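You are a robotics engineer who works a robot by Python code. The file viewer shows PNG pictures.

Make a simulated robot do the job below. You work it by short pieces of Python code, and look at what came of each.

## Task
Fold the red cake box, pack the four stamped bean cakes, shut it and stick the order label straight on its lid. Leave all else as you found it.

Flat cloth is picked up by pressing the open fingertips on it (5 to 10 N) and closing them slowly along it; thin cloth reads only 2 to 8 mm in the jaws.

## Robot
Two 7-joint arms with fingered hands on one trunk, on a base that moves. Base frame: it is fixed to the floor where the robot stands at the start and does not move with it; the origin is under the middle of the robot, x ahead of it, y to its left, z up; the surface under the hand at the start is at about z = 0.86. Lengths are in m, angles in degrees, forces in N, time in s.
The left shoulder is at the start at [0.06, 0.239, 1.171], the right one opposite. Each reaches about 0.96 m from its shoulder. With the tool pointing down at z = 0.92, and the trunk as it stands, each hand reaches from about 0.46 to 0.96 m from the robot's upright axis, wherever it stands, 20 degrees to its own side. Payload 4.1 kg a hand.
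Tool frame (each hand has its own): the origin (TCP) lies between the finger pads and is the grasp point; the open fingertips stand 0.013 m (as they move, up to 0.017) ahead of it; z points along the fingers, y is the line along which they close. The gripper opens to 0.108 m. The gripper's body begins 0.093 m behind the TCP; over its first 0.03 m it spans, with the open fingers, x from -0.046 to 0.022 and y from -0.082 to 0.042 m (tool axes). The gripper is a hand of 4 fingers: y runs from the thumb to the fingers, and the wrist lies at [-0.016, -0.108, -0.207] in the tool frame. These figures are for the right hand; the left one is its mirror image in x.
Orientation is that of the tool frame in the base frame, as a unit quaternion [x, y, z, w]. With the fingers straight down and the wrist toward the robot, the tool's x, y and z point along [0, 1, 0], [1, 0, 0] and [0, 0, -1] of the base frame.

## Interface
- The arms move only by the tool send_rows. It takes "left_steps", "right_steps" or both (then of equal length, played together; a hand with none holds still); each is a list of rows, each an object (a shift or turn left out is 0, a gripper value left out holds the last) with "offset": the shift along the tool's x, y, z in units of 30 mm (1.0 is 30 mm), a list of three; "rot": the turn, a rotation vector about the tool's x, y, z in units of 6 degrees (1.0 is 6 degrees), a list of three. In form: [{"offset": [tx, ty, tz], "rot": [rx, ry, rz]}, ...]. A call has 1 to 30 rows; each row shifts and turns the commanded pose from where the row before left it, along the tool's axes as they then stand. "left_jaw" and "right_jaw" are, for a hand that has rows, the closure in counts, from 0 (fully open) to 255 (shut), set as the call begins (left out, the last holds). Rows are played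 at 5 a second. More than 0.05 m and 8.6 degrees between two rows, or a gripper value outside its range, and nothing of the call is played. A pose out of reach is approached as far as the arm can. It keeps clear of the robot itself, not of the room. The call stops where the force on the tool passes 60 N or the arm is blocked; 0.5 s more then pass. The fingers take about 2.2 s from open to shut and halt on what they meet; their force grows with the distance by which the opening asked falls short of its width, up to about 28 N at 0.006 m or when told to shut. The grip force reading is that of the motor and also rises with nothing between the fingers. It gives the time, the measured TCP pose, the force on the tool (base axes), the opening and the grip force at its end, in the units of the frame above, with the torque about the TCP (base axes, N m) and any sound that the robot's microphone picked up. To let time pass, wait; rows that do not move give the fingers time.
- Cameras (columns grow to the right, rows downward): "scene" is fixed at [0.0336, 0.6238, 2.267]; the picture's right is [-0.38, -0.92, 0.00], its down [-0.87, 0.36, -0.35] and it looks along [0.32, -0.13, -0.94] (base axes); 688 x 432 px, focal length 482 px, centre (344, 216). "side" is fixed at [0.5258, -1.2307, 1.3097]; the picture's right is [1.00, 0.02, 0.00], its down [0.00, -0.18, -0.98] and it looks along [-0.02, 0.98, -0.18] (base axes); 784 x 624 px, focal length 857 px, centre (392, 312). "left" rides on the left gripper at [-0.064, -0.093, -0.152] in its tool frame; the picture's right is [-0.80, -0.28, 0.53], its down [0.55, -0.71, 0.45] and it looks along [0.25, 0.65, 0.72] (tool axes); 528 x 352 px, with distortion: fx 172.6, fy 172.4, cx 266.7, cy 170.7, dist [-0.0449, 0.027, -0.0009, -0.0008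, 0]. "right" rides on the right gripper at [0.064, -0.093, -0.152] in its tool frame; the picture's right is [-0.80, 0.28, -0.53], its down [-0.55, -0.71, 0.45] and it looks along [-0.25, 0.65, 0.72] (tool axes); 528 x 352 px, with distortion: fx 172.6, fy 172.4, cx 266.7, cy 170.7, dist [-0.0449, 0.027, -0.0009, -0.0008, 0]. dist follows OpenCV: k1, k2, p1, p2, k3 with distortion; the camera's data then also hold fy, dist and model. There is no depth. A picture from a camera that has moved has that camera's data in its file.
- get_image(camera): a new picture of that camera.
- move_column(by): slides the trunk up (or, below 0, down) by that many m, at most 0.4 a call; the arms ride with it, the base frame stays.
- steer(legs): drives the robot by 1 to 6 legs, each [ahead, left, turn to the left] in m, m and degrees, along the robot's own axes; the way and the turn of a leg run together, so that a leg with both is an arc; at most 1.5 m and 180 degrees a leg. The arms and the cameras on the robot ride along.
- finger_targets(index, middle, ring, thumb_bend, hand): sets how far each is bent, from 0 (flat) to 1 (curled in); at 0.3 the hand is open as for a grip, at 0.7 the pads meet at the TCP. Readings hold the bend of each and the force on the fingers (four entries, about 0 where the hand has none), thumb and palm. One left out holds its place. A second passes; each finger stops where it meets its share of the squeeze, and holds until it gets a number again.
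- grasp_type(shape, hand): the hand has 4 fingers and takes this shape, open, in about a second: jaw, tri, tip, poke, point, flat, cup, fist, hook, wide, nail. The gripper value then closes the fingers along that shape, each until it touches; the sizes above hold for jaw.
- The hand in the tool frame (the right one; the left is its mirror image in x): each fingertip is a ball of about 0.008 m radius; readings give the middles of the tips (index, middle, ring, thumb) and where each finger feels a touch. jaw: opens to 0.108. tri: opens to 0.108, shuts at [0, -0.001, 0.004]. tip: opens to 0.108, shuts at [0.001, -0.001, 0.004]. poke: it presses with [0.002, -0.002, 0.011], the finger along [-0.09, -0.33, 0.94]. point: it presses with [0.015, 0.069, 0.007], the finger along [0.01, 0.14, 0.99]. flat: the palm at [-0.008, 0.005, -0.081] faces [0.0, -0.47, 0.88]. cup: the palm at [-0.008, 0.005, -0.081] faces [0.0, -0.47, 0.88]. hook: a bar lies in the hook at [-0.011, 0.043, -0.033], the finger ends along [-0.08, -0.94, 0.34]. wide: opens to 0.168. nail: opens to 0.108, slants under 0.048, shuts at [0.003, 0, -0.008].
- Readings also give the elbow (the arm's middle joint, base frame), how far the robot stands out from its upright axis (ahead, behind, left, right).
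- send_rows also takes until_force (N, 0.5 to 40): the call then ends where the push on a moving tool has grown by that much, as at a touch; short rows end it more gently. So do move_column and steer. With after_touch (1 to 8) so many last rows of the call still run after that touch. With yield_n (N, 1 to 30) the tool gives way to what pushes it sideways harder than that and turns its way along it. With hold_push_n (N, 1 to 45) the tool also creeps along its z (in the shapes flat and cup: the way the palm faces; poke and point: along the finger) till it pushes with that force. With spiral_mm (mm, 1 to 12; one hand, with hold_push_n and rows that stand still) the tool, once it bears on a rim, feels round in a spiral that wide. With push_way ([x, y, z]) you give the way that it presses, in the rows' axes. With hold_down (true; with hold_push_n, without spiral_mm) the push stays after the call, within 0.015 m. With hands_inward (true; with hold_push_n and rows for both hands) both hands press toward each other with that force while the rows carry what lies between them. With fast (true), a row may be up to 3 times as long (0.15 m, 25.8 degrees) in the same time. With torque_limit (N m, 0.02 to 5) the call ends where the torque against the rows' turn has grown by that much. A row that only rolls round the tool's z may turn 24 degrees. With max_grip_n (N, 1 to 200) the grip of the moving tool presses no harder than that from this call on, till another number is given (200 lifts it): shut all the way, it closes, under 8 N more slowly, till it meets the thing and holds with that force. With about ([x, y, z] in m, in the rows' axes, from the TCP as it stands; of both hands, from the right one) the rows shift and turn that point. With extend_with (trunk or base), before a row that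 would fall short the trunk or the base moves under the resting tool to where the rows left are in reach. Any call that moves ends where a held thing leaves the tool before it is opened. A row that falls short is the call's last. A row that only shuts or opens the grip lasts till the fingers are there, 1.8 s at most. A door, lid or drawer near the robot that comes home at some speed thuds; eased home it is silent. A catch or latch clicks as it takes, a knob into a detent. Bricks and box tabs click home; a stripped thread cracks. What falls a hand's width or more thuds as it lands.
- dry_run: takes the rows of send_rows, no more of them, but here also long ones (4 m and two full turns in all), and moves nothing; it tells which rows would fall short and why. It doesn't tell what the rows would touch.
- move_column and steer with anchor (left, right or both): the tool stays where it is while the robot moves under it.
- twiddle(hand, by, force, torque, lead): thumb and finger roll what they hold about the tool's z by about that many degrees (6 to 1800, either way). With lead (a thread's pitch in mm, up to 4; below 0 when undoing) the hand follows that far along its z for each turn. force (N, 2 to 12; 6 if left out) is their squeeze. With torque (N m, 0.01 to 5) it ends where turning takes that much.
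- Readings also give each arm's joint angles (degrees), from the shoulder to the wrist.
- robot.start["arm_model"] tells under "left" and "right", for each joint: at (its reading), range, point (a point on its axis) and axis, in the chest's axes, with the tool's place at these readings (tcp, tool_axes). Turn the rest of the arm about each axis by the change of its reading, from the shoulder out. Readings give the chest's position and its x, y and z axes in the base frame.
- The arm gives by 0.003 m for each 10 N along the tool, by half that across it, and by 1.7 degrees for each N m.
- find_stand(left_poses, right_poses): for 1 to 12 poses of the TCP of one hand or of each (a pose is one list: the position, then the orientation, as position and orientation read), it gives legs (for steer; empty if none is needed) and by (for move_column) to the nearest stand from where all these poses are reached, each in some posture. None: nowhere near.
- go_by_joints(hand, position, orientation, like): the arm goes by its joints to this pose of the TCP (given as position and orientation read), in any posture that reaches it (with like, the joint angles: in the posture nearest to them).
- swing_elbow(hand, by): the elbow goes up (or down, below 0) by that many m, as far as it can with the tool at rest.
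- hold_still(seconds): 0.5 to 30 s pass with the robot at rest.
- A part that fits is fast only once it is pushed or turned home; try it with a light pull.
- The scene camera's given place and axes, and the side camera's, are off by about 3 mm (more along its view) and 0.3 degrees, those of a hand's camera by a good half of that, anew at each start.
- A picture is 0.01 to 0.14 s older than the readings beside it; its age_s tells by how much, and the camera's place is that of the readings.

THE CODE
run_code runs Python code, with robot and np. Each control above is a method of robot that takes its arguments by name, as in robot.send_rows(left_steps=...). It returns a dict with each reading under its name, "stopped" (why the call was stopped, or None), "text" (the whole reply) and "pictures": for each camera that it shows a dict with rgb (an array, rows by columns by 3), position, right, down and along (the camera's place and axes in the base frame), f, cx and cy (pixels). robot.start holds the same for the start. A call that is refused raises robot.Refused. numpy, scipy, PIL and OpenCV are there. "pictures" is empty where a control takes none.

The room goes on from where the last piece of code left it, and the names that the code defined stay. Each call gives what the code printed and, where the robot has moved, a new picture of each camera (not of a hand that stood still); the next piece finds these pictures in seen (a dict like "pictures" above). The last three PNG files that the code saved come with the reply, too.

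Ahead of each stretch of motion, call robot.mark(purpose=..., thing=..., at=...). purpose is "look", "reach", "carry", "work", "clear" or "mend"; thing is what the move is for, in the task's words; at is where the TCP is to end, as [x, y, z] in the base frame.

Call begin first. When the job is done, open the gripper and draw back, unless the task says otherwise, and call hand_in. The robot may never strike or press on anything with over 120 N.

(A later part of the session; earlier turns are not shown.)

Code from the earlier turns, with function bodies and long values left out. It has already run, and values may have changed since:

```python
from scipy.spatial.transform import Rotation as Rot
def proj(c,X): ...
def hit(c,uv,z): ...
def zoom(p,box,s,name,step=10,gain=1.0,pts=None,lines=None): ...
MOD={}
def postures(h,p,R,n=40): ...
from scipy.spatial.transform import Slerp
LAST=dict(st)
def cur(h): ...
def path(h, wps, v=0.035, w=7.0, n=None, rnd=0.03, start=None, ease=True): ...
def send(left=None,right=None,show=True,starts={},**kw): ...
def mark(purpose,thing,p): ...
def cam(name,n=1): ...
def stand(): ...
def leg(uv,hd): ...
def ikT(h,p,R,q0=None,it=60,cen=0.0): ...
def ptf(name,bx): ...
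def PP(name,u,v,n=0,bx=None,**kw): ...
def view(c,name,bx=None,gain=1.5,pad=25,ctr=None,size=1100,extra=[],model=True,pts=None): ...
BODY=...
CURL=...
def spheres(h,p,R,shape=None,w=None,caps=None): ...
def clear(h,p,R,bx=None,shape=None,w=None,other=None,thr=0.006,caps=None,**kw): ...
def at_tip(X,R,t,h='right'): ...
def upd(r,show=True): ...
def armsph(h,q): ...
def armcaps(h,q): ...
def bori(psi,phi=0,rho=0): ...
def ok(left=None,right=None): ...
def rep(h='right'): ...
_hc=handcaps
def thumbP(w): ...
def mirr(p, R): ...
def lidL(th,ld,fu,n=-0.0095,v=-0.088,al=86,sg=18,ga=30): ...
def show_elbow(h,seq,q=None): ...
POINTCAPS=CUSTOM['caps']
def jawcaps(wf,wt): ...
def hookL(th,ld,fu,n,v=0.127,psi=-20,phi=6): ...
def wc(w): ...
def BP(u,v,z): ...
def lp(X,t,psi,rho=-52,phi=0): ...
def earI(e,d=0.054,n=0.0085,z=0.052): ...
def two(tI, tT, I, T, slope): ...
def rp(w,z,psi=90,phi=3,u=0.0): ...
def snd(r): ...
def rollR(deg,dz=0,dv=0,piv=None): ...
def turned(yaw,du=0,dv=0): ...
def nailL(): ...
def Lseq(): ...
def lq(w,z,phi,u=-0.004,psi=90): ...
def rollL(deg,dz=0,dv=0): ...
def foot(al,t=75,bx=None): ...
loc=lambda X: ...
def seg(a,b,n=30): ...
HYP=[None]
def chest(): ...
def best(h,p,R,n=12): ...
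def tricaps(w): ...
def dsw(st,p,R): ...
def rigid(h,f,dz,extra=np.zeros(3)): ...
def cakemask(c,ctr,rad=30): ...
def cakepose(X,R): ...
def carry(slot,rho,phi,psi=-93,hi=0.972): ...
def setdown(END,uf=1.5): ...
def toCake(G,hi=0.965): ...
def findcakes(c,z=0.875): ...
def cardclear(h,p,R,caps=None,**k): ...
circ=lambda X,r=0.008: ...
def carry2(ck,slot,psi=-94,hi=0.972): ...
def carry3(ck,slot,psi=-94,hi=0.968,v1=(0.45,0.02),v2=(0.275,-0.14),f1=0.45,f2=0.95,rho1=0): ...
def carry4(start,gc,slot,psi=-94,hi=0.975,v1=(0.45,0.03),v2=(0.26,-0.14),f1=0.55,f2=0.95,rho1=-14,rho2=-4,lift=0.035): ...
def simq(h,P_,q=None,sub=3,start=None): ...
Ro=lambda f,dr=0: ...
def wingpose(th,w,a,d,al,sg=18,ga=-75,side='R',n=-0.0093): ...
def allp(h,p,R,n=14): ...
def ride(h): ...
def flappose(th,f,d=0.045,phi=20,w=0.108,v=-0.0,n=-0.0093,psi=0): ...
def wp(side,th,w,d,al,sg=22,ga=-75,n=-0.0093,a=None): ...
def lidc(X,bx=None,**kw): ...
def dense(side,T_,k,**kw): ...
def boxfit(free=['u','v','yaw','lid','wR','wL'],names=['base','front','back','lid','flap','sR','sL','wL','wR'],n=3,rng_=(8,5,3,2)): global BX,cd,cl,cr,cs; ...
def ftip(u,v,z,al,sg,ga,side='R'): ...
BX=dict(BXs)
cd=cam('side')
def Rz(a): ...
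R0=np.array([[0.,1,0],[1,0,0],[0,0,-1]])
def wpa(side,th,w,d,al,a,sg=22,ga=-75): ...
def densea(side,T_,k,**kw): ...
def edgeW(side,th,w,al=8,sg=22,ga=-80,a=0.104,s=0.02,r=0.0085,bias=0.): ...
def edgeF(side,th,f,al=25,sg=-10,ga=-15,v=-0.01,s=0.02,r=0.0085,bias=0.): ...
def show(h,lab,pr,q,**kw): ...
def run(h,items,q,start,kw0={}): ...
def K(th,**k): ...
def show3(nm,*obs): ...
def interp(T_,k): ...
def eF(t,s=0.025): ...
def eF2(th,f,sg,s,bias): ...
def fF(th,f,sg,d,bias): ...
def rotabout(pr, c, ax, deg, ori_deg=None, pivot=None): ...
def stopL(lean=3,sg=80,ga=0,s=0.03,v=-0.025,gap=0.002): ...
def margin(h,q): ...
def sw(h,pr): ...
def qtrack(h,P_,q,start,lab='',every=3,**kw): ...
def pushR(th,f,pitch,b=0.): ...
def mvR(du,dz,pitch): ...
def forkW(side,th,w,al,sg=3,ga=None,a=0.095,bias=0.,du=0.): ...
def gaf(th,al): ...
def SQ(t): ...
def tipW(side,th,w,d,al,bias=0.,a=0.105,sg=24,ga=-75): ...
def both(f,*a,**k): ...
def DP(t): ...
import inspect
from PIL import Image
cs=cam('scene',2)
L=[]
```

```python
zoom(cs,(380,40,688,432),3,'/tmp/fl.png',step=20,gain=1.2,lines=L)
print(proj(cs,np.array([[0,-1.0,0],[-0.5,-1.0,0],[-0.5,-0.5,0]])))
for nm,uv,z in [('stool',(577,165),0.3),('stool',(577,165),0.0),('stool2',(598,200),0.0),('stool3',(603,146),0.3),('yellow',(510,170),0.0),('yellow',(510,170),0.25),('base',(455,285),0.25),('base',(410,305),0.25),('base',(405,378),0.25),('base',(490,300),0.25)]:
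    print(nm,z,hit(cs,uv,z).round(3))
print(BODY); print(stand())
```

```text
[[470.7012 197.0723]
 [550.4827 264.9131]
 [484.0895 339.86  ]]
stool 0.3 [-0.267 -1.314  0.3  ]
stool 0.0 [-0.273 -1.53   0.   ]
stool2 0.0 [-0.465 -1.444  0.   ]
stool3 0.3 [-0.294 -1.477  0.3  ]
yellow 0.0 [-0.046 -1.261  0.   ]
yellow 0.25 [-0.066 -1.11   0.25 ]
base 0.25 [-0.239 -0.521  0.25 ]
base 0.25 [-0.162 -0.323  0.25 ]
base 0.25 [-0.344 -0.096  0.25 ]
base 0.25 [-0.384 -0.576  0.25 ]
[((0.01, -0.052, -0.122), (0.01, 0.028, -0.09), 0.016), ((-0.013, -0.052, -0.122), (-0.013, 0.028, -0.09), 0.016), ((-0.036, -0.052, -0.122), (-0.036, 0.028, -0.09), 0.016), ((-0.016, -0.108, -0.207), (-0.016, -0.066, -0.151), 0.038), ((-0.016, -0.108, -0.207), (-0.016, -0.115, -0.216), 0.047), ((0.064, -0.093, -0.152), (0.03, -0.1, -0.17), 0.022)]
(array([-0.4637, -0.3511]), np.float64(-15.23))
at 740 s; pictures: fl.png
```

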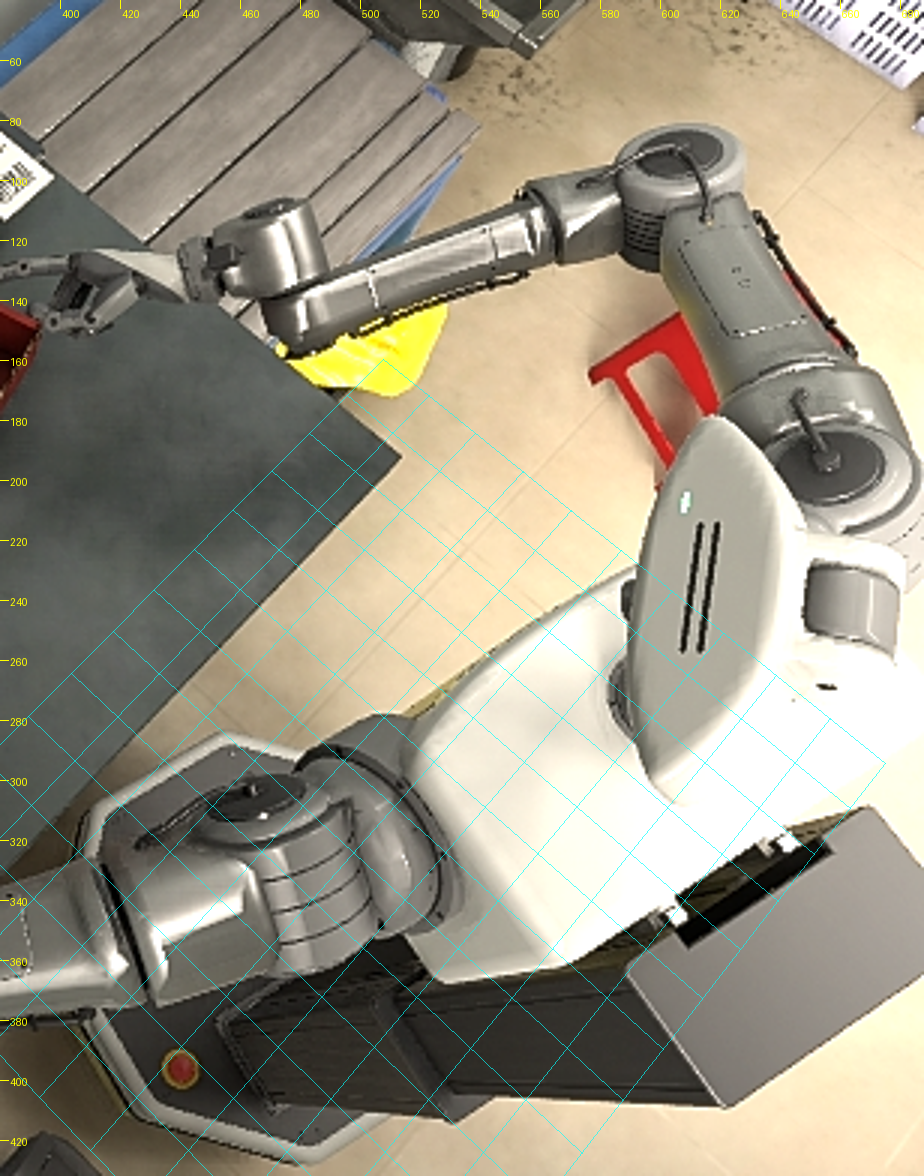

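```python
WJ=0.040
def sidep(th,w,al=117,a=0.11,dend=0.038,wj=WJ,out=0.0,dn=0.0,roll=0.0,tilt=0.0):
    # right hand: thumb on the wing's face, fingers behind the lid
    Rl,t=ptf('lid',dict(BX,**K(th))); ea,ey,en=Rl.T
    d=dend+0.008*np.radians(102-w); W=np.radians(w)
    X=t+Rl@np.array([0.151+a,-(0.108+d*np.cos(W)+0.0093*np.sin(W))-out,d*np.sin(W)-0.0093*np.cos(W)+dn])
    A=np.radians(al); z=-np.cos(A)*en+np.sin(A)*ey; y=-np.sin(A)*en-np.cos(A)*ey
    R=np.c_[np.cross(y,z),y,z]
    R=Rot.from_rotvec(en*np.radians(tilt)).as_matrix()@R
    return at_tip(X,R,thumbP(wj))
def KW(th,w,f=54): return dict(K(th),wL=w,wR=w,flap=f)
for th,w,o in [(14,58,0.03),(14,58,0),(14,75,0),(14,90,0),(14,102,0),(35,102,0),(56,102,0)]:
    pr=sidep(th,w,out=o); print(th,w,pr[0].round(3),'tips',[lidc(pr[0]+pr[1]@np.array(t),**K(th)).round(3).tolist() for t in ([0.009,WJ/2+0.008,0.004],[-0.028,WJ/2+0.008,0])],clear('right',*pr,shape='jaw',w=WJ,thr=0.008,other=(np.array([0,0,2.]),R0),**KW(th,w)),cardclear('right',*pr,shape='jaw',w=WJ))
def tuck(th,f,phi=10,psi=0,wj=0.066,d=0.045,v=0.0):
    return at_tip(PP('flap',0.30+d,v,-0.0093,**KW(th,88,f)),bori(psi,phi),thumbP(wj))
def brace(gap=0.001,psi=-90,v=0.0,z=0.062,phi=0,rho=0):
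    R=bori(psi,phi,rho); return (BP(0.0805+0.0012+0.017+gap,v,z+0.004),R)
print(clear('left',*brace(),shape='jaw',w=0.0,thr=0.02,other=(np.array([0,0,2.]),R0),**KW(56,88)),cardclear('left',*brace(),shape='jaw',w=0))
def best(h,pr,n=30):
    c,Rc=chest(); P_=postures(h,Rc.T@(pr[0]-c),Rc.T@pr[1],n); return P_
for st in [(-0.33,-0.39,12,1.31),(-0.36,-0.40,8,1.31),(-0.39,-0.43,10,1.28),(-0.42,-0.47,14,1.25)]:
    HYP[0]=st; print('STAND',st)
    for h in ('right','left'):
        q=np.array(LAST[h+'_joint angles'],float); prev=cur(h)
        q,e,pts=ikT(h,*prev,q,cen=0.05); print(h,'now',q.round(0),round(e,4),'sw %.3f'%sw(h,prev))
        seq=[sidep(14,58,out=0.03),sidep(14,102),sidep(35,102),sidep(56,102)]
        if h=='left': seq=[mirr(*s) for s in seq]+[brace()]
        else: seq+=[tuck(56,54),tuck(56,104),tuck(68,104,phi=18)]
        for s in seq:
            o=simq(h,path(h,[s],start=prev,ease=False),q=q,start=prev,sub=1); q,e,pts=o[-1]; prev=s
            print('   ',q.round(0).astype(int),'m%.0f'%margin(h,q),'e%.3f'%e,'sw %.3f'%sw(h,s),'elb',pts[3].round(2))
HYP[0]=None
```

```text
14 58 [ 0.312 -0.505  1.043] tips [[0.121, -0.142, -0.016], [0.084, -0.146, -0.018]] | other i3-i3 1082 card palm 63
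14 58 [ 0.304 -0.476  1.043] tips [[0.121, -0.112, -0.016], [0.084, -0.116, -0.018]] i3-lid 7, m3-lid 7, i3-wR 7, m3-wR 7, t3-wR 0, | other i3-i3 1067 card palm 64
14 75 [ 0.296 -0.466  1.042] tips [[0.121, -0.101, -0.011], [0.084, -0.104, -0.012]] i3-lid 1, m3-lid 1, r3-lid 3, i3-wR 4, m3-wR 4, r3-wR 4, t3-wR 0, | other i3-i3 1062 card palm 71
14 90 [ 0.292 -0.457  1.041] tips [[0.121, -0.09, -0.009], [0.084, -0.094, -0.011]] i3-lid -0, m3-lid -0, r3-lid 1, t3-wR 0, | other i3-i3 1057 card palm 74
14 102 [ 0.29  -0.449  1.041] tips [[0.121, -0.082, -0.009], [0.084, -0.086, -0.011]] i3-lid 0, m3-lid 0, r3-lid 2, t3-wR 0, | other i3-i3 1054 card palm 76
35 102 [ 0.256 -0.458  1.02 ] tips [[0.121, -0.082, -0.009], [0.084, -0.086, -0.011]] i3-lid 0, m3-lid 0, r3-lid 2, t3-wR 0, | other i2-i3 1060 card palm 107
56 102 [ 0.232 -0.464  0.987] tips [[0.121, -0.082, -0.009], [0.084, -0.086, -0.011]] i3-lid 0, m3-lid 0, r3-lid 2, t3-wR 0, | other i1-i3 1076 card palm 128
i1-back 17, i2-back -0, i3-back 1, m2-back 20, t2-back 15, t3-back 10, i1-lid 16, i2-lid -0, i3-lid 1, m2-lid 20, t2-lid 15, t3-lid 12, | other wrist-r3 871 card r3 60
STAND (-0.33, -0.39, 12, 1.31)
right now [ -1.  62. -44. 140.  -1. -32. 125.] 0.0 sw 0.291
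    [ 46  56 -79  62  11  74 127] m41 e0.000 sw 0.651 elb [ 0.08 -0.82  1.17]
    [ 45  55 -77  71  11  64 126] m46 e0.000 sw 0.623 elb [ 0.08 -0.82  1.17]
    [ 38  56 -71  75   7  66 105] m49 e0.000 sw 0.606 elb [ 0.06 -0.84  1.15]
    [ 33  54 -66  74   2  70  84] m45 e0.000 sw 0.602 elb [ 0.04 -0.84  1.12]
    [ 55  47 -83 141  12 -98  99] m3 e0.000 sw 0.329 elb [ 0.13 -0.75  1.18]
    [ 54  46 -84 134   9 -92  98] m10 e0.000 sw 0.356 elb [ 0.12 -0.75  1.17]
    [ 49  45 -90 132  -8 -92 101] m12 e0.000 sw 0.343 elb [ 0.11 -0.76  1.14]
left now [ 47.  61. -63. 117. 108. -25.  35.] 0.0 sw 0.487
    [ 29  41 -30  92 137 -46  -6] m27 e0.000 sw 0.572 elb [-0.16  0.12  1.07]
    [ 32  37 -35  94 133 -38  -4] m31 e0.000 sw 0.566 elb [-0.13  0.1   1.06]
    [ 25  34 -29  98 129 -42 -25] m35 e0.000 sw 0.548 elb [-0.17  0.08  1.03]
    [ 19  29 -24  98 126 -50 -48] m38 e0.000 sw 0.545 elb [-0.2   0.05  1.  ]
    [ 62  21 -63  78  81 -57 -28] m44 e0.000 sw 0.650 elb [ 0.04 -0.03  1.16]
STAND (-0.36, -0.4, 8, 1.31)
right now [ 11.  59. -49. 135.   6. -34. 121.] 0.0 sw 0.330
    [ 57  46 -95  48  22  81 125] m34 e0.000 sw 0.690 elb [ 0.08 -0.79  1.18]
    [ 57  47 -93  60  22  70 123] m45 e0.000 sw 0.664 elb [ 0.08 -0.79  1.19]
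    [ 51  49 -87  65  17  70 101] m45 e0.000 sw 0.646 elb [ 0.06 -0.81  1.17]
    [ 46  48 -82  64  13  74  80] m41 e0.000 sw 0.641 elb [ 0.04 -0.82  1.14]
    [ 58  42 -80 133  15 -93  94] m11 e0.000 sw 0.376 elb [ 0.09 -0.76  1.18]
    [ 56  41 -82 127  12 -87  93] m17 e0.000 sw 0.402 elb [ 0.08 -0.76  1.17]
    [ 51  40 -87 125  -4 -86  97] m19 e0.000 sw 0.386 elb [ 0.07 -0.76  1.14]
left now [ 42.  63. -56. 113. 111. -29.  31.] 0.0 sw 0.502
    [ 28  42 -25  87 137 -48  -7] m27 e0.000 sw 0.586 elb [-0.16  0.1   1.07]
    [ 30  39 -30  90 134 -41  -5] m30 e0.000 sw 0.579 elb [-0.14  0.08  1.07]
    [ 24  35 -25  94 130 -45 -26] m34 e0.000 sw 0.561 elb [-0.17  0.07  1.03]
    [ 18  30 -19  94 127 -52 -48] m37 e0.000 sw 0.558 elb [-0.2   0.04  1.  ]
    [ 61  24 -59  74  82 -59 -32] m47 e0.000 sw 0.661 elb [ 0.02 -0.04  1.16]
STAND (-0.39, -0.43, 10, 1.28)
right now [ 17.  57. -48. 136.  10. -40. 123.] 0.0 sw 0.339
    [  62   46 -100   47   28   80  126] m35 e0.000 sw 0.698 elb [ 0.07 -0.79  1.17]
    [ 62  46 -98  59  28  70 123] m45 e0.000 sw 0.674 elb [ 0.07 -0.79  1.18]
    [ 57  49 -91  65  23  69 101] m46 e0.000 sw 0.654 elb [ 0.06 -0.82  1.16]
    [ 52  49 -87  65  19  72  80] m43 e0.000 sw 0.646 elb [ 0.04 -0.83  1.14]
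    [ 62  41 -77 130  21 -93  94] m14 e0.000 sw 0.406 elb [ 0.08 -0.76  1.18]
    [ 61  40 -79 124  18 -88  93] m20 e0.000 sw 0.429 elb [ 0.08 -0.76  1.16]
    [ 56  39 -85 123   2 -87  97] m21 e0.000 sw 0.409 elb [ 0.07 -0.76  1.13]
left now [ 44.  59. -48. 106. 115. -40.  29.] 0.0 sw 0.539
    [ 35  40 -24  80 136 -54  -5] m28 e0.000 sw 0.619 elb [-0.17  0.07  1.06]
    [ 36  37 -28  83 133 -47  -3] m31 e0.000 sw 0.610 elb [-0.15  0.05  1.05]
    [ 30  34 -23  88 130 -50 -23] m34 e0.000 sw 0.589 elb [-0.18  0.04  1.02]
    [ 25  30 -18  89 128 -56 -46] m36 e0.000 sw 0.583 elb [-0.2   0.01  0.99]
    [ 65  20 -55  64  86 -64 -40] m43 e0.000 sw 0.691 elb [-0.   -0.09  1.16]
STAND (-0.42, -0.47, 14, 1.25)
right now [ 21.  56. -46. 136.  13. -46. 125.] 0.0 sw 0.348
    [  65   48 -102   48   33   78  127] m37 e0.000 sw 0.701 elb [ 0.07 -0.81  1.17]
    [  66   48 -100   59   32   68  124] m47 e0.000 sw 0.679 elb [ 0.07 -0.8   1.17]
    [ 60  51 -94  66  29  67 101] m48 e0.000 sw 0.657 elb [ 0.06 -0.83  1.16]
    [ 55  51 -89  67  24  69  80] m46 e0.000 sw 0.648 elb [ 0.04 -0.84  1.13]
    [ 66  42 -73 126  26 -94  93] m18 e0.000 sw 0.436 elb [ 0.08 -0.76  1.17]
    [ 64  40 -75 120  23 -89  92] m24 e0.000 sw 0.457 elb [ 0.08 -0.76  1.15]
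    [ 59  40 -81 120   8 -88  96] m24 e0.000 sw 0.433 elb [ 0.07 -0.76  1.12]
left now [ 49.  52. -43.  94. 117. -52.  25.] 0.0 sw 0.591
    [ 44  35 -23  66 135 -63  -5] m29 e0.000 sw 0.666 elb [-0.17  0.01  1.06]
    [ 45  32 -26  71 132 -56  -3] m32 e0.000 sw 0.654 elb [-0.16 -0.    1.05]
    [ 38  31 -21  77 130 -57 -22] m34 e0.000 sw 0.632 elb [-0.19 -0.01  1.02]
    [ 33  27 -17  79 128 -62 -44] m36 e0.000 sw 0.623 elb [-0.21 -0.03  0.99]
    [ 73  12 -49  43  90 -70 -55] m35 e0.000 sw 0.733 elb [-0.03 -0.16  1.16]
at 740 s; pictures: none, as the robot has not moved
```

```python
print(CURL)
FAR=(np.array([0,0,2.]),R0)
pL,RL=cur('left'); pR,RR=cur('right')
print('L z,y',RL[:,2].round(2),RL[:,1].round(2),'R z,y',RR[:,2].round(2),RR[:,1].round(2))
preL=mirr(*sidep(14,58,out=0.045)); preR=sidep(14,58,out=0.045)
print(preL[0].round(3),preL[1][:,2].round(2),preR[0].round(3),preR[1][:,2].round(2))
Rb=Rz(BX['yaw'])
def slerpR(A,B,f): return Slerp([0,1],Rot.from_matrix([A,B]))(f).as_matrix()
PL=path('left',[(pL+Rb@np.array([0.0,0.035,0.003]),slerpR(RL,preL[1],0.1)),preL],v=0.022,w=6,rnd=0.02)
midR=(np.array([0.215,-0.575,1.04]),slerpR(RR,preR[1],0.5))
PR=path('right',[(pR+Rb@np.array([-0.005,-0.05,0.003]),slerpR(RR,preR[1],0.12)),midR],v=0.022,w=6,rnd=0.03)
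print(len(PL),len(PR))
qL=simq('left',PL); qR=simq('right',PR)
for i,x in enumerate(PL): print('L',i,qL[i][0].round(0).astype(int),qL[i][2][3].round(2),clear('left',*x,caps=POINTCAPS,thr=0.015,other=FAR).split('|')[0],'||',clear('left',*x,caps=tricaps(WJ),thr=0.015,other=FAR).split('|')[0],cardclear('left',*x,caps=POINTCAPS))
for i,x in enumerate(PR): print('R',i,qR[i][0].round(0).astype(int),'sw%.3f'%sw('right',x),clear('right',*x,caps=POINTCAPS,thr=0.015,other=FAR).split('|')[0],'||',clear('right',*x,shape='jaw',w=WJ,thr=0.015,other=FAR).split('|')[0],cardclear('right',*x,caps=POINTCAPS))
print(ok(PL,PR))
for th,w in [(14,58),(14,80),(14,102),(56,102)]: print(clear('left',*mirr(*sidep(th,w)),caps=tricaps(WJ),thr=0.012,other=FAR,**KW(th,w)))
```

```text
[((-0.012, 0.034, -0.086), (-0.011, 0.036, -0.031), 0.01), ((-0.011, 0.036, -0.031), (-0.01, 0.004, -0.033), 0.009), ((-0.01, 0.004, -0.033), (-0.01, -0.004, -0.051), 0.008), ((-0.035, 0.03, -0.088), (-0.031, 0.029, -0.034), 0.01), ((-0.031, 0.029, -0.034), (-0.029, -0.002, -0.039), 0.009), ((-0.029, -0.002, -0.039), (-0.027, -0.008, -0.06), 0.008)]
L z,y [-0.31 -0.83 -0.45] [ 0.95 -0.28 -0.14] R z,y [-0.05  0.89 -0.46] [ 0.99 -0.02 -0.13]
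[ 0.226 -0.184  1.043] [-0.2  -0.97 -0.11] [ 0.316 -0.519  1.043] [-0.66  0.75 -0.11]
7 9
L 0 [ 25  81 -42 110 134 -22  15] [-0.13  0.18  1.26] i3-lid 9, i3-wL 9, t3-wL 14,  || i2-wL -3, i3-wL -8, m2-wL 4, m3-wL -1,  card i3 188
L 1 [ 19  80 -35 108 139 -25   9] [-0.14  0.19  1.25]  || i2-wL 15, i3-wL 7, m3-wL 15,  card i3 192
L 2 [ 14  76 -27 104 143 -29   1] [-0.15  0.19  1.22]  || i3-wL 13,  card i3 188
L 3 [ 12  70 -21  98 146 -34  -4] [-0.16  0.18  1.18]  ||  card i3 180
L 4 [ 11  64 -16  93 148 -38  -9] [-0.16  0.16  1.15]  ||  card i3 171
L 5 [ 12  59 -12  87 150 -43 -14] [-0.15  0.14  1.12]  ||  card i3 163
L 6 [ 13  56 -10  84 150 -46 -16] [-0.15  0.13  1.11]  ||  card i3 159
R 0 [ 57  46 -82 106  30 -11 116] sw0.517  ||  card i3 213
R 1 [ 60  48 -86 103  34  -3 114] sw0.531  ||  card i3 211
R 2 [ 64  49 -92 100  36   6 114] sw0.548 i3-wR 7,  ||  card i3 206
R 3 [  69   48 -100   93   37   17  116] sw0.574 i3-wR 2,  ||  card i3 198
R 4 [  73   46 -106   86   37   28  119] sw0.602 i3-wR 13,  ||  card i3 188
R 5 [  75   44 -110   77   36   38  122] sw0.631  ||  card i3 179
R 6 [  75   40 -113   67   35   49  125] sw0.661  ||  card i3 170
R 7 [  75   35 -116   55   35   60  128] sw0.690  ||  card i3 163
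R 8 [  74   32 -118   47   35   66  130] sw0.705  ||  card i3 159
True
i3-lid 7, m3-lid 7, i3-wL 7, m3-wL 7, t3-wL 0, | other cam-m3 878
i2-lid 10, i3-lid 1, m3-lid 1, i2-wL 10, i3-wL 5, m3-wL 5, t3-wL 0, | other cam-m3 881
i2-lid 10, i3-lid 0, m3-lid 0, t3-wL 0, | other cam-m3 883
i2-lid 10, i3-lid 0, m3-lid 0, t3-wL 0, | other palm-m3 960
at 740 s; pictures: scene, right, side
```

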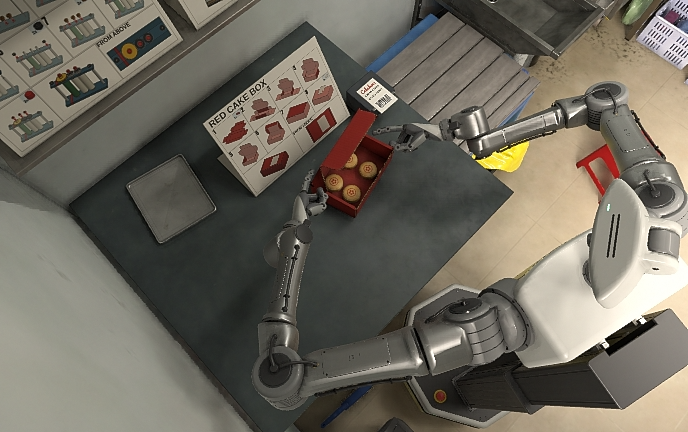

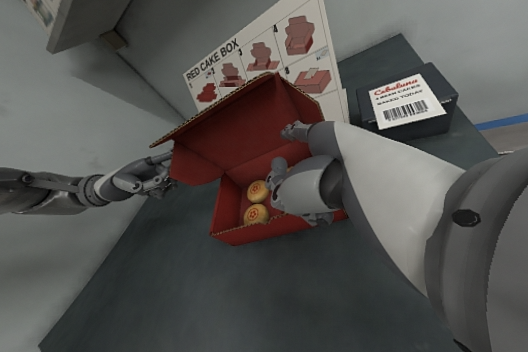

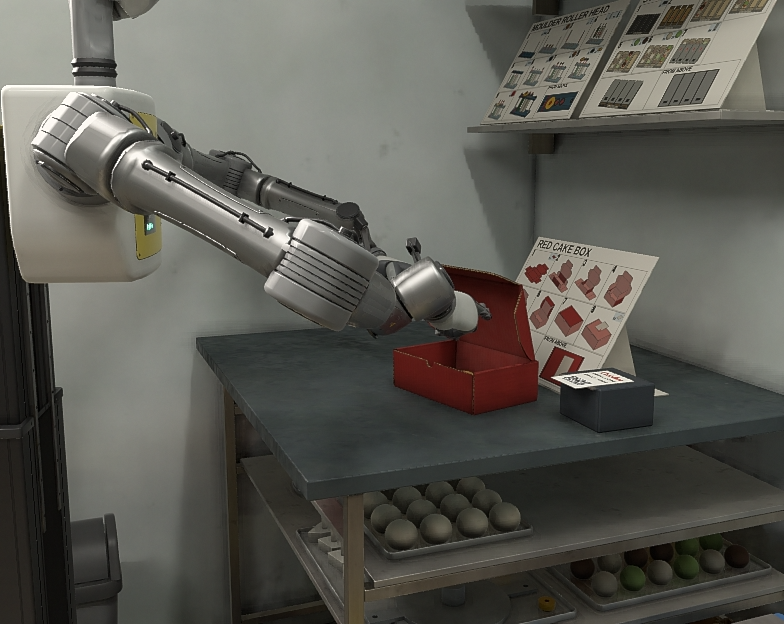

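```python
midR=(np.array([0.195,-0.575,1.04]),slerpR(RR,preR[1],0.45))
PR=path('right',[(pR+Rb@np.array([-0.012,-0.085,0.008]),slerpR(RR,preR[1],0.2)),midR],v=0.022,w=6,rnd=0.02)
preL=mirr(*sidep(14,58,out=0.055))
PL=path('left',[(pL+Rb@np.array([0.0,0.035,0.003]),slerpR(RL,preL[1],0.1)),preL],v=0.022,w=6,rnd=0.02,n=len(PR))
for i,x in enumerate(PR): print('R',i,'sw%.3f'%sw('right',x),clear('right',*x,caps=POINTCAPS,thr=0.02,other=FAR).split('|')[0])
if ok(PL,PR):
    mark('reach','the lid wings of the box',midR[0]); r=send(PL,PR)
    print(leg((-0.39,-0.43),10))
```

```text
R 0 sw0.516 
R 1 sw0.528 
R 2 sw0.541 i3-wR 13, 
R 3 sw0.555 i3-wR 16, 
R 4 sw0.575 
R 5 sw0.603 
R 6 sw0.632 
R 7 sw0.662 
R 8 sw0.677 
t 743.2 stopped: None
  > left joints allow a turn about the tool's z of: [70.0, -160.0]
  > right joints allow a turn about the tool's z of: [40.0, -30.0]
l p [ 0.225  -0.1764  1.0406] ang [-75.3  63.1 -76. ] F [-0.6 -1.2 -0.5] w 0.0555 ff [0.0, 0.1, 0.0, 0.0, 0.0, 0.1] q [ 10  52  -4  86 142 -49 -11] elb [-0.16  0.12  1.09]
r p [ 0.195  -0.573   1.0385] ang [17.2 -2.6 74.2] F [ 0.2 -0.3 -0.5] w 0.0506 ff [0.1, 0.0, 0.0, 0.1, 0.0, 0.1] q [  74   39 -113   60   33   57  127] elb [-0.14 -0.83  1.26]
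[0.07783516490667956, -0.07609848043122353, 25.23]
at 743 s; pictures: scene, right, left, side
```

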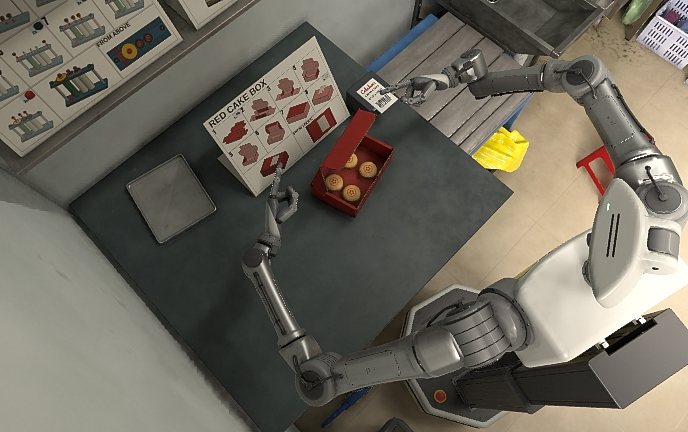

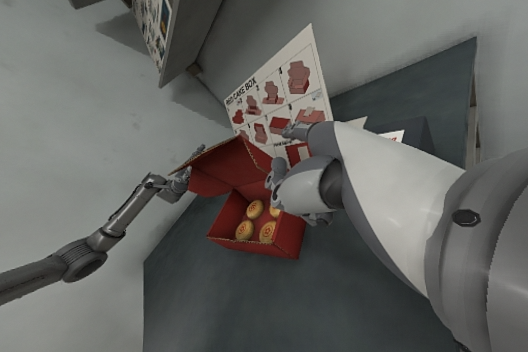

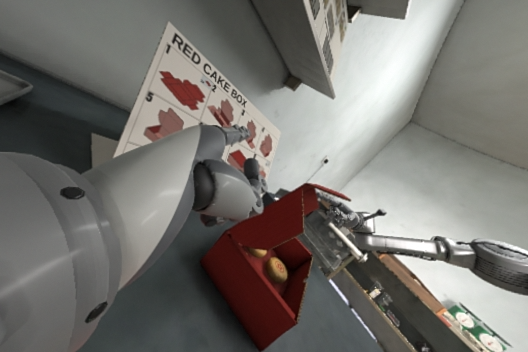

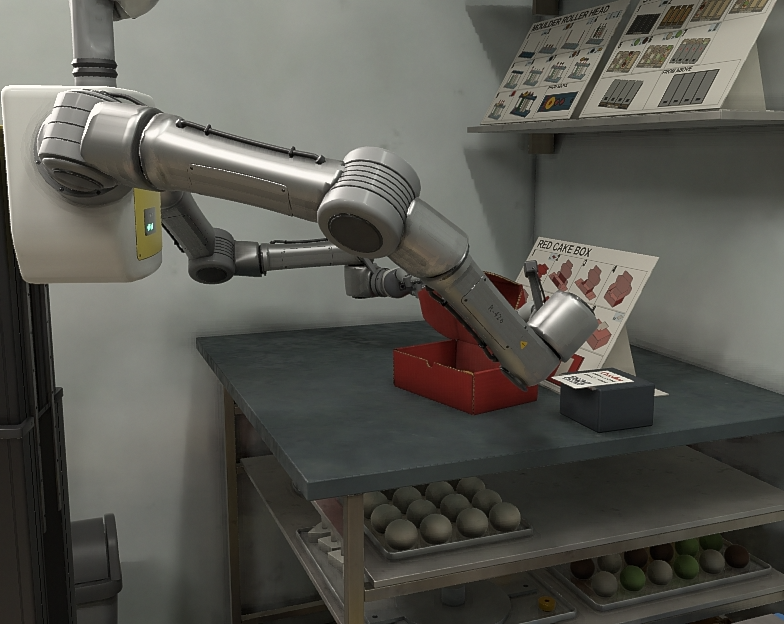

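```python
def boxd(Q,lo,hi): return np.linalg.norm(np.maximum(np.maximum(np.array(lo)-Q,Q-np.array(hi)),0),axis=1)
def envclear(h,q,pr,**k):
    Q,r=armsph(h,q); Q2,r2,_=spheres(h,*pr,**k); out=[]
    for nm,lo,hi in [('disp',(0.295,-0.66,0.86),(0.436,-0.544,0.937)),('table',(-0.174,-0.69,0.8),(0.79,0.337,0.86))]:
        out.append('%s arm %.0f hand %.0f'%(nm,1000*(boxd(Q,lo,hi)-r).min(),1000*(boxd(Q2,lo,hi)-r2).min()))
    return ', '.join(out)
HYP[0]=(-0.39,-0.43,10,1.31)
for tilt in (0,-10,-20):
  for h in ('right','left'):
    q=np.array(LAST[h+'_joint angles'],float); prev=cur(h); q,e,pts=ikT(h,*prev,q)
    seq=[sidep(14,58,out=0.03,tilt=tilt),sidep(14,102,tilt=tilt),sidep(35,102,tilt=tilt),sidep(56,102,tilt=tilt),sidep(56,102,tilt=tilt,out=0.04)]
    if h=='left': seq=[mirr(*s) for s in seq]
    for s in seq:
        o=simq(h,path(h,[s],start=prev,ease=False),q=q,start=prev,sub=1); q,e,pts=o[-1]; prev=s
        print(tilt,h[0],q.round(0).astype(int),'sw %.3f'%sw(h,s),'wrist',(s[0]+s[1]@(np.array([-0.016,-0.108,-0.207])*([-1,1,1] if h=='left' else 1))).round(3),'fore',armcaps(h,q)[0][1].round(3),envclear(h,q,s,shape='jaw',w=WJ))
HYP[0]=None
cd=cam('side',1); Q,r=armsph('right',LAST['right_joint angles'])
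print(armcaps('right',LAST['right_joint angles']))
zoom(cd,(300,130,680,450),3,'/tmp/a.png',pts=list(Q))
```

```text
0 r [  62   42 -107   41   34   84  124] sw 0.707 wrist [ 0.374 -0.73   1.027] fore [ 0.33  -0.732  0.978] disp arm 36 hand 55, table arm 76 hand 125
0 r [  63   43 -104   54   33   73  120] sw 0.684 wrist [ 0.352 -0.674  1.025] fore [ 0.305 -0.676  0.98 ] disp arm -3 hand 42, table arm 71 hand 118
0 r [ 58  46 -98  61  29  73  97] sw 0.665 wrist [ 0.324 -0.681  1.005] fore [ 0.275 -0.683  0.962] disp arm -6 hand 25, table arm 53 hand 97
0 r [ 53  46 -94  61  24  76  76] sw 0.659 wrist [ 0.304 -0.687  0.976] fore [ 0.255 -0.688  0.934] disp arm -8 hand 1, table arm 25 hand 68
0 r [ 53  47 -95  55  24  82  77] sw 0.671 wrist [ 0.314 -0.725  0.976] fore [ 0.266 -0.727  0.933] disp arm 23 hand 11, table arm 32 hand 75
0 l [ 34  37 -23  76 135 -57  -8] sw 0.629 wrist [0.172 0.028 1.027] fore [0.164 0.027 1.091] disp arm 544 hand 345, table arm 111 hand 119
0 l [ 35  34 -27  79 132 -50  -6] sw 0.620 wrist [ 0.181 -0.032  1.025] fore [ 0.172 -0.033  1.09 ] disp arm 484 hand 286, table arm 109 hand 118
0 l [ 28  31 -22  84 129 -53 -27] sw 0.601 wrist [ 0.153 -0.04   1.005] fore [ 0.142 -0.037  1.069] disp arm 480 hand 280, table arm 89 hand 97
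0 l [ 24  27 -17  85 127 -59 -49] sw 0.596 wrist [ 0.133 -0.045  0.976] fore [ 0.123 -0.039  1.04 ] disp arm 478 hand 274, table arm 60 hand 68
0 l [ 23  30 -14  84 129 -63 -50] sw 0.598 wrist [ 0.123 -0.006  0.976] fore [0.114 0.    1.04 ] disp arm 518 hand 313, table arm 60 hand 68
-10 r [  60   28 -131   20   64  103  128] sw 0.727 wrist [ 0.381 -0.722  0.99 ] fore [ 0.336 -0.717  0.942] disp arm 11 hand 26, table arm 36 hand 86
-10 r [  62   36 -110   43   43   87  120] sw 0.704 wrist [ 0.359 -0.666  0.988] fore [ 0.311 -0.663  0.945] disp arm -41 hand 4, table arm 35 hand 79
-10 r [  59   38 -107   46   37   90   98] sw 0.695 wrist [ 0.343 -0.67   0.974] fore [ 0.294 -0.67   0.931] disp arm -35 hand -9, table arm 22 hand 64
-10 r [  56   37 -105   44   31   94   77] sw 0.694 wrist [ 0.333 -0.673  0.955] fore [ 0.284 -0.677  0.912] disp arm -31 hand -25, table arm 3 hand 45
-10 r [  55   36 -106   36   32  101   80] sw 0.705 wrist [ 0.344 -0.711  0.955] fore [ 0.296 -0.715  0.91 ] disp arm 7 hand -8, table arm 7 hand 50
-10 l [ 34  32 -18  66 140 -67 -14] sw 0.652 wrist [0.182 0.024 0.99 ] fore [0.179 0.038 1.053] disp arm 533 hand 342, table arm 74 hand 80
-10 l [ 34  28 -21  69 138 -60 -14] sw 0.644 wrist [ 0.191 -0.035  0.988] fore [ 0.188 -0.022  1.051] disp arm 473 hand 284, table arm 72 hand 79
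-10 l [ 31  26 -17  72 135 -66 -34] sw 0.635 wrist [ 0.175 -0.04   0.974] fore [ 0.171 -0.025  1.037] disp arm 471 hand 277, table arm 58 hand 64
-10 l [ 28  23 -14  72 132 -74 -54] sw 0.635 wrist [ 0.165 -0.042  0.955] fore [ 0.161 -0.027  1.018] disp arm 470 hand 272, table arm 39 hand 45
-10 l [ 27  26 -12  71 134 -77 -54] sw 0.636 wrist [ 0.155 -0.004  0.955] fore [0.151 0.011 1.018] disp arm 510 hand 311, table arm 39 hand 45
-20 r [  63   27 -146   27   82  112  124] sw 0.744 wrist [ 0.387 -0.708  0.954] fore [ 0.317 -0.701  0.92 ] disp arm -5 hand -5, table arm 12 hand 47
-20 r [  62   20 -147   21   86  109  126] sw 0.724 wrist [ 0.365 -0.651  0.952] fore [ 0.317 -0.642  0.908] disp arm -46 hand -36, table arm -1 hand 41
-20 r [  62   21 -147   24   79  115  102] sw 0.723 wrist [ 0.361 -0.653  0.944] fore [ 0.31  -0.65   0.902] disp arm -46 hand -43, table arm -8 hand 32
-20 r [  58   24 -127   22   52  115   81] sw 0.727 wrist [ 0.36  -0.653  0.934] fore [ 0.305 -0.66   0.894] disp arm -46 hand -47, table arm -15 hand 23
-20 r [  56   28 -118   24   44  115   82] sw 0.737 wrist [ 0.37  -0.691  0.934] fore [ 0.306 -0.698  0.9  ] disp arm -11 hand -29, table arm -9 hand 24
-20 l [ 36  26 -13  54 145 -77 -19] sw 0.674 wrist [0.194 0.015 0.954] fore [0.194 0.04  1.013] disp arm 518 hand 340, table arm 38 hand 43
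-20 l [ 36  22 -15  58 143 -71 -20] sw 0.668 wrist [ 0.203 -0.045  0.952] fore [ 0.204 -0.019  1.012] disp arm 457 hand 282, table arm 37 hand 41
-20 l [ 35  20 -13  58 140 -80 -39] sw 0.668 wrist [ 0.199 -0.046  0.944] fore [ 0.2   -0.021  1.004] disp arm 457 hand 275, table arm 28 hand 32
-20 l [ 35  19 -11  57 135 -89 -58] sw 0.672 wrist [ 0.198 -0.047  0.934] fore [ 0.199 -0.025  0.995] disp arm 458 hand 269, table arm 19 hand 23
-20 l [ 34  22 -10  56 136 -92 -58] sw 0.672 wrist [ 0.188 -0.008  0.934] fore [0.188 0.014 0.995] disp arm 498 hand 308, table arm 19 hand 23
[(array([-0.1327, -0.835 ,  1.2522]), array([ 0.1148, -0.7977,  1.0346]), 0.04), (array([ 0.1676, -0.8024,  1.088 ]), array([ 0.1114, -0.7974,  1.0312]), 0.046), (array([-0.4314, -0.6052,  1.3265]), array([-0.1327, -0.835 ,  1.2522]), 0.06), (array([-0.1327, -0.835 ,  1.2522]), array([-0.1326, -0.8349,  1.2523]), 0.07)]
at 743 s; pictures: a.png
```

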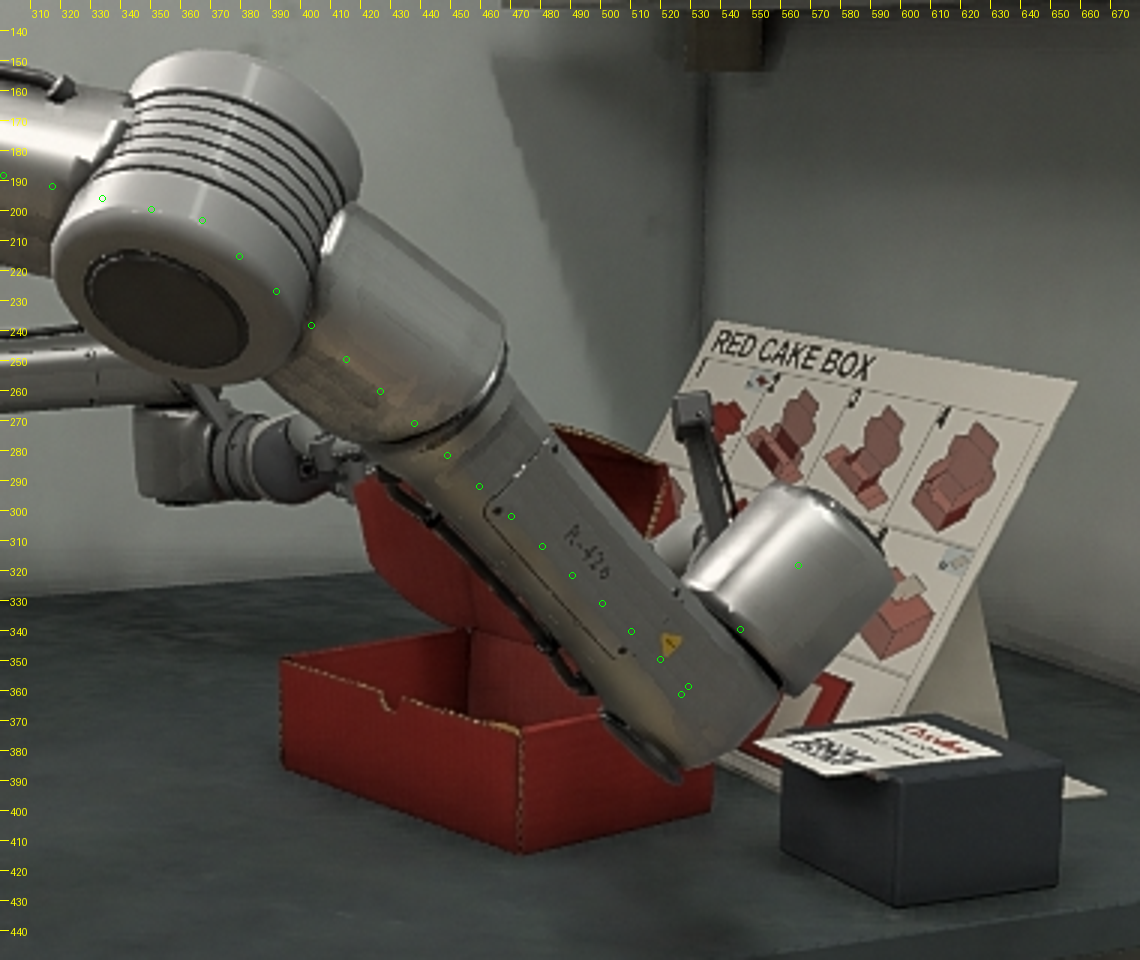

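```python
for st in [(-0.39,-0.43,10,1.31),(-0.41,-0.44,10,1.31)]:
  HYP[0]=st
  for tilt in (18,25):
    for h in ('right','left'):
      q=np.array(LAST[h+'_joint angles'],float); prev=cur(h); q,e,pts=ikT(h,*prev,q)
      seq=[sidep(14,58,out=0.03,tilt=tilt),sidep(14,102,tilt=tilt),sidep(35,102,tilt=tilt),sidep(56,102,tilt=tilt)]
      if h=='left': seq=[mirr(*s) for s in seq]
      for s in seq:
        o=simq(h,path(h,[s],start=prev,ease=False),q=q,start=prev,sub=1); q,e,pts=o[-1]; prev=s
        print(st[0],tilt,h[0],q.round(0).astype(int),'sw %.3f'%sw(h,s),'elb',pts[3].round(2),envclear(h,q,s,shape='jaw',w=WJ) if h=='right' else '')
HYP[0]=None
for th,w,o in [(14,58,0.01),(14,58,0),(14,66,0),(14,75,0),(14,90,0),(14,102,0),(56,102,0)]:
    pr=sidep(th,w,out=o,tilt=20); print(th,w,'tips',[lidc(pr[0]+pr[1]@np.array(t),**K(th)).round(3).tolist() for t in ([0.009,WJ/2+0.008,0.004],[-0.01,WJ/2+0.008,0.004],[-0.028,WJ/2+0.008,0])],clear('right',*pr,shape='jaw',w=WJ,thr=0.012,other=FAR,**KW(th,w)))
```

```text
-0.39 18 r [  69   53 -110   61   26   62  122] sw 0.670 elb [ 0.07 -0.82  1.26] disp arm 88 hand 86, table arm 144 hand 148
-0.39 18 r [  70   52 -108   70   27   52  120] sw 0.646 elb [ 0.08 -0.82  1.27] disp arm 63 hand 91, table arm 137 hand 146
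-0.39 18 r [ 59  57 -95  81  26  45  93] sw 0.607 elb [ 0.04 -0.86  1.23] disp arm 60 hand 75, table arm 111 hand 136
-0.39 18 r [ 48  57 -85  84  25  46  68] sw 0.591 elb [ 0.01 -0.88  1.18] disp arm 52 hand 49, table arm 68 hand 97
-0.39 18 l [ 38  49 -37  91 121 -41   9] sw 0.590 elb [-0.17  0.1   1.13] 
-0.39 18 l [ 41  46 -43  94 115 -33  16] sw 0.582 elb [-0.15  0.09  1.13] 
-0.39 18 l [ 32  46 -39 103 110 -25  -2] sw 0.542 elb [-0.19  0.09  1.1 ] 
-0.39 18 l [ 21  38 -29 104 111 -28 -32] sw 0.527 elb [-0.24  0.05  1.03] 
-0.39 25 r [  73   56 -113   67   24   54  122] sw 0.656 elb [ 0.07 -0.83  1.29] disp arm 108 hand 83, table arm 168 hand 147
-0.39 25 r [  73   55 -110   75   24   44  121] sw 0.632 elb [ 0.08 -0.82  1.29] disp arm 87 hand 101, table arm 161 hand 145
-0.39 25 r [ 59  60 -93  88  25  34  93] sw 0.584 elb [ 0.04 -0.88  1.24] disp arm 85 hand 88, table arm 131 hand 136
-0.39 25 r [ 43  59 -78  91  24  34  66] sw 0.564 elb [-0.01 -0.9   1.18] disp arm 76 hand 62, table arm 83 hand 97
-0.39 25 l [ 42  54 -44  96 114 -35  19] sw 0.577 elb [-0.17  0.12  1.17] 
-0.39 25 l [ 46  51 -52  99 105 -27  30] sw 0.569 elb [-0.14  0.1   1.17] 
-0.39 25 l [ 39  53 -56 109  83 -10  28] sw 0.521 elb [-0.18  0.12  1.15] 
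-0.39 25 l [ 31  51 -57 111  67   2  16] sw 0.502 elb [-0.22  0.11  1.1 ] 
-0.41 18 r [  70   49 -112   54   28   65  123] sw 0.689 elb [ 0.06 -0.81  1.25] disp arm 87 hand 86, table arm 143 hand 148
-0.41 18 r [  71   49 -109   64   28   55  121] sw 0.665 elb [ 0.07 -0.8   1.26] disp arm 62 hand 91, table arm 136 hand 146
-0.41 18 r [ 61  54 -97  76  27  47  95] sw 0.625 elb [ 0.04 -0.85  1.23] disp arm 59 hand 75, table arm 109 hand 136
-0.41 18 r [ 50  54 -86  79  26  48  70] sw 0.609 elb [ 0.01 -0.87  1.18] disp arm 53 hand 49, table arm 66 hand 97
-0.41 18 l [ 40  47 -35  85 122 -44   7] sw 0.612 elb [-0.18  0.08  1.13] 
-0.41 18 l [ 42  44 -41  88 117 -37  13] sw 0.603 elb [-0.16  0.07  1.13] 
-0.41 18 l [ 33  43 -36  98 112 -30  -5] sw 0.563 elb [-0.2   0.07  1.09] 
-0.41 18 l [ 23  36 -27 100 112 -32 -34] sw 0.547 elb [-0.25  0.04  1.03] 
-0.41 25 r [  73   52 -114   61   25   57  124] sw 0.674 elb [ 0.06 -0.82  1.28] disp arm 107 hand 83, table arm 167 hand 147
-0.41 25 r [  74   51 -112   69   26   47  122] sw 0.651 elb [ 0.07 -0.81  1.28] disp arm 86 hand 101, table arm 160 hand 145
-0.41 25 r [ 61  58 -95  83  26  36  94] sw 0.603 elb [ 0.03 -0.87  1.24] disp arm 84 hand 88, table arm 130 hand 136
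-0.41 25 r [ 46  57 -80  87  25  35  67] sw 0.582 elb [-0.01 -0.89  1.18] disp arm 76 hand 62, table arm 82 hand 97
-0.41 25 l [ 43  51 -42  90 115 -39  16] sw 0.599 elb [-0.18  0.1   1.16] 
-0.41 25 l [ 47  48 -49  93 108 -32  25] sw 0.590 elb [-0.15  0.08  1.16] 
-0.41 25 l [ 39  50 -50 105  95 -16  16] sw 0.542 elb [-0.19  0.1   1.14] 
-0.41 25 l [ 27  45 -42 107 100 -13 -18] sw 0.521 elb [-0.24  0.08  1.08] 
14 58 tips [[0.111, -0.12, -0.016], [0.093, -0.127, -0.016], [0.078, -0.136, -0.018]] i3-lid 11, i3-wR 11, t3-wR 9, | other cam-i3 1060
14 58 tips [[0.111, -0.11, -0.016], [0.093, -0.117, -0.016], [0.078, -0.126, -0.018]] i3-lid 7, m3-lid 9, i3-wR 7, m3-wR 9, t3-wR 0, | other cam-i3 1054
14 66 tips [[0.111, -0.105, -0.013], [0.093, -0.111, -0.013], [0.078, -0.121, -0.015]] i3-lid 4, m3-lid 4, r3-lid 10, i3-wR 4, m3-wR 4, r3-wR 10, t3-wR 0, | other cam-i3 1051
14 75 tips [[0.111, -0.099, -0.011], [0.093, -0.105, -0.011], [0.078, -0.115, -0.012]] i2-lid 11, i3-lid 1, m3-lid 1, r3-lid 5, i2-wR 11, i3-wR 5, m3-wR 2, r3-wR 5, t3-wR 0, | other cam-i3 1047
14 90 tips [[0.111, -0.088, -0.009], [0.093, -0.095, -0.009], [0.078, -0.104, -0.011]] i2-lid 9, i3-lid -0, m3-lid -0, r3-lid 1, i2-wR 11, i3-wR 11, m3-wR 7, r3-wR 2, t3-wR 0, | other cam-i3 1041
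14 102 tips [[0.111, -0.08, -0.009], [0.093, -0.087, -0.009], [0.078, -0.096, -0.011]] i2-lid 10, i3-lid 0, m3-lid 0, r3-lid 2, r3-wR 7, t3-wR 0, | other cam-i3 1036
56 102 tips [[0.111, -0.08, -0.009], [0.093, -0.087, -0.009], [0.078, -0.096, -0.011]] i2-lid 10, i3-lid 0, m3-lid 0, r3-lid 2, r3-wR 7, t3-wR 0, | other palm-i3 1072
at 743 s; pictures: none, as the robot has not moved
```

```python
mark('reach','the lid wings of the box',sidep(14,58,tilt=18)[0])
r=upd(robot.steer(legs=[leg((-0.40,-0.435),10)],anchor='both')); print(stand(), chest()[0])
```

```text
t 747.9 stopped: None
l p [ 0.2255 -0.1793  1.0404] ang [-76.2  63.9 -76.2] F [ 0.3 -0.1 -0.1] w 0.0555 ff [0.0, 0.0, 0.0, 0.0, 0.0, 0.0] q [ 33  38 -20  74 135 -61  -8] elb [-0.17  0.05  1.08]
r p [ 0.197  -0.5752  1.0393] ang [18.3 -1.5 74.3] F [-0.3  0.4  0.8] w 0.0506 ff [0.1, 0.0, 0.0, 0.1, 0.1, 0.1] q [ 52  80 -96 108  46  33  99] elb [-0.05 -0.97  1.29]
(array([-0.3941, -0.4385]), np.float64(9.77)) [-0.3912 -0.4384  1.312 ]
at 748 s; pictures: scene, side
```

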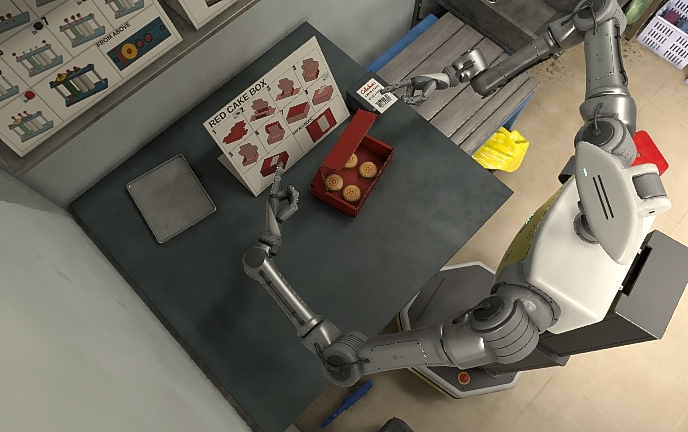

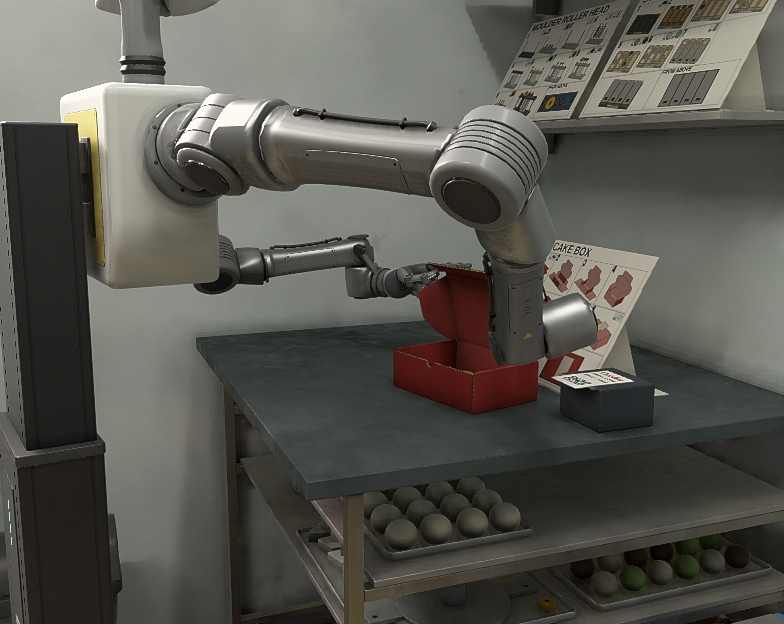

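```python
TI=18
preR=sidep(14,58,out=0.028,tilt=TI); preL=mirr(*preR)
PR=path('right',[preR],v=0.018,w=5); PL=path('left',[preL],n=len(PR))
qR=simq('right',PR); qL=simq('left',PL)
for i in range(len(PR)):
    print(i,qR[i][0].round(0).astype(int),clear('right',*PR[i],caps=POINTCAPS,thr=0.02,other=FAR).split('|')[0],'||',clear('right',*PR[i],shape='jaw',w=WJ,thr=0.02,other=FAR).split('|')[0],cardclear('right',*PR[i],caps=POINTCAPS),envclear('right',qR[i][0],PR[i],caps=POINTCAPS),'| L',clear('left',*PL[i],caps=POINTCAPS,thr=0.02,other=FAR).split('|')[0],clear('left',*PL[i],caps=tricaps(WJ),thr=0.02,other=FAR).split('|')[0])
print(ok(PL,PR))
```

```text
0 [ 55  78 -97 106  44  34 102]  ||  card i3 167 disp arm 186 hand 81, table arm 172 hand 149 | L  
1 [  58   75 -100  101   40   36  105]  ||  card i3 155 disp arm 171 hand 79, table arm 167 hand 150 | L  
2 [  61   72 -102   96   37   39  108]  ||  card i3 143 disp arm 157 hand 76, table arm 162 hand 151 | L  
3 [  63   69 -104   91   35   43  111]  || i3-wR 20,  card i3 133 disp arm 141 hand 75, table arm 158 hand 152 | L  
4 [  65   66 -106   85   33   46  114]  || i3-wR 19,  card i3 123 disp arm 125 hand 76, table arm 154 hand 153 | L  
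5 [  67   62 -108   80   31   50  116]  ||  card i3 113 disp arm 109 hand 77, table arm 151 hand 154 | L  
6 [  69   59 -110   73   30   54  118]  ||  card i3 103 disp arm 97 hand 78, table arm 148 hand 155 | L  
7 [  70   55 -111   66   29   59  120]  ||  card palm 86 disp arm 90 hand 81, table arm 145 hand 156 | L  
8 [  70   52 -112   62   28   61  121]  ||  card palm 77 disp arm 87 hand 82, table arm 144 hand 156 | L  
True
at 748 s; pictures: scene, side
```

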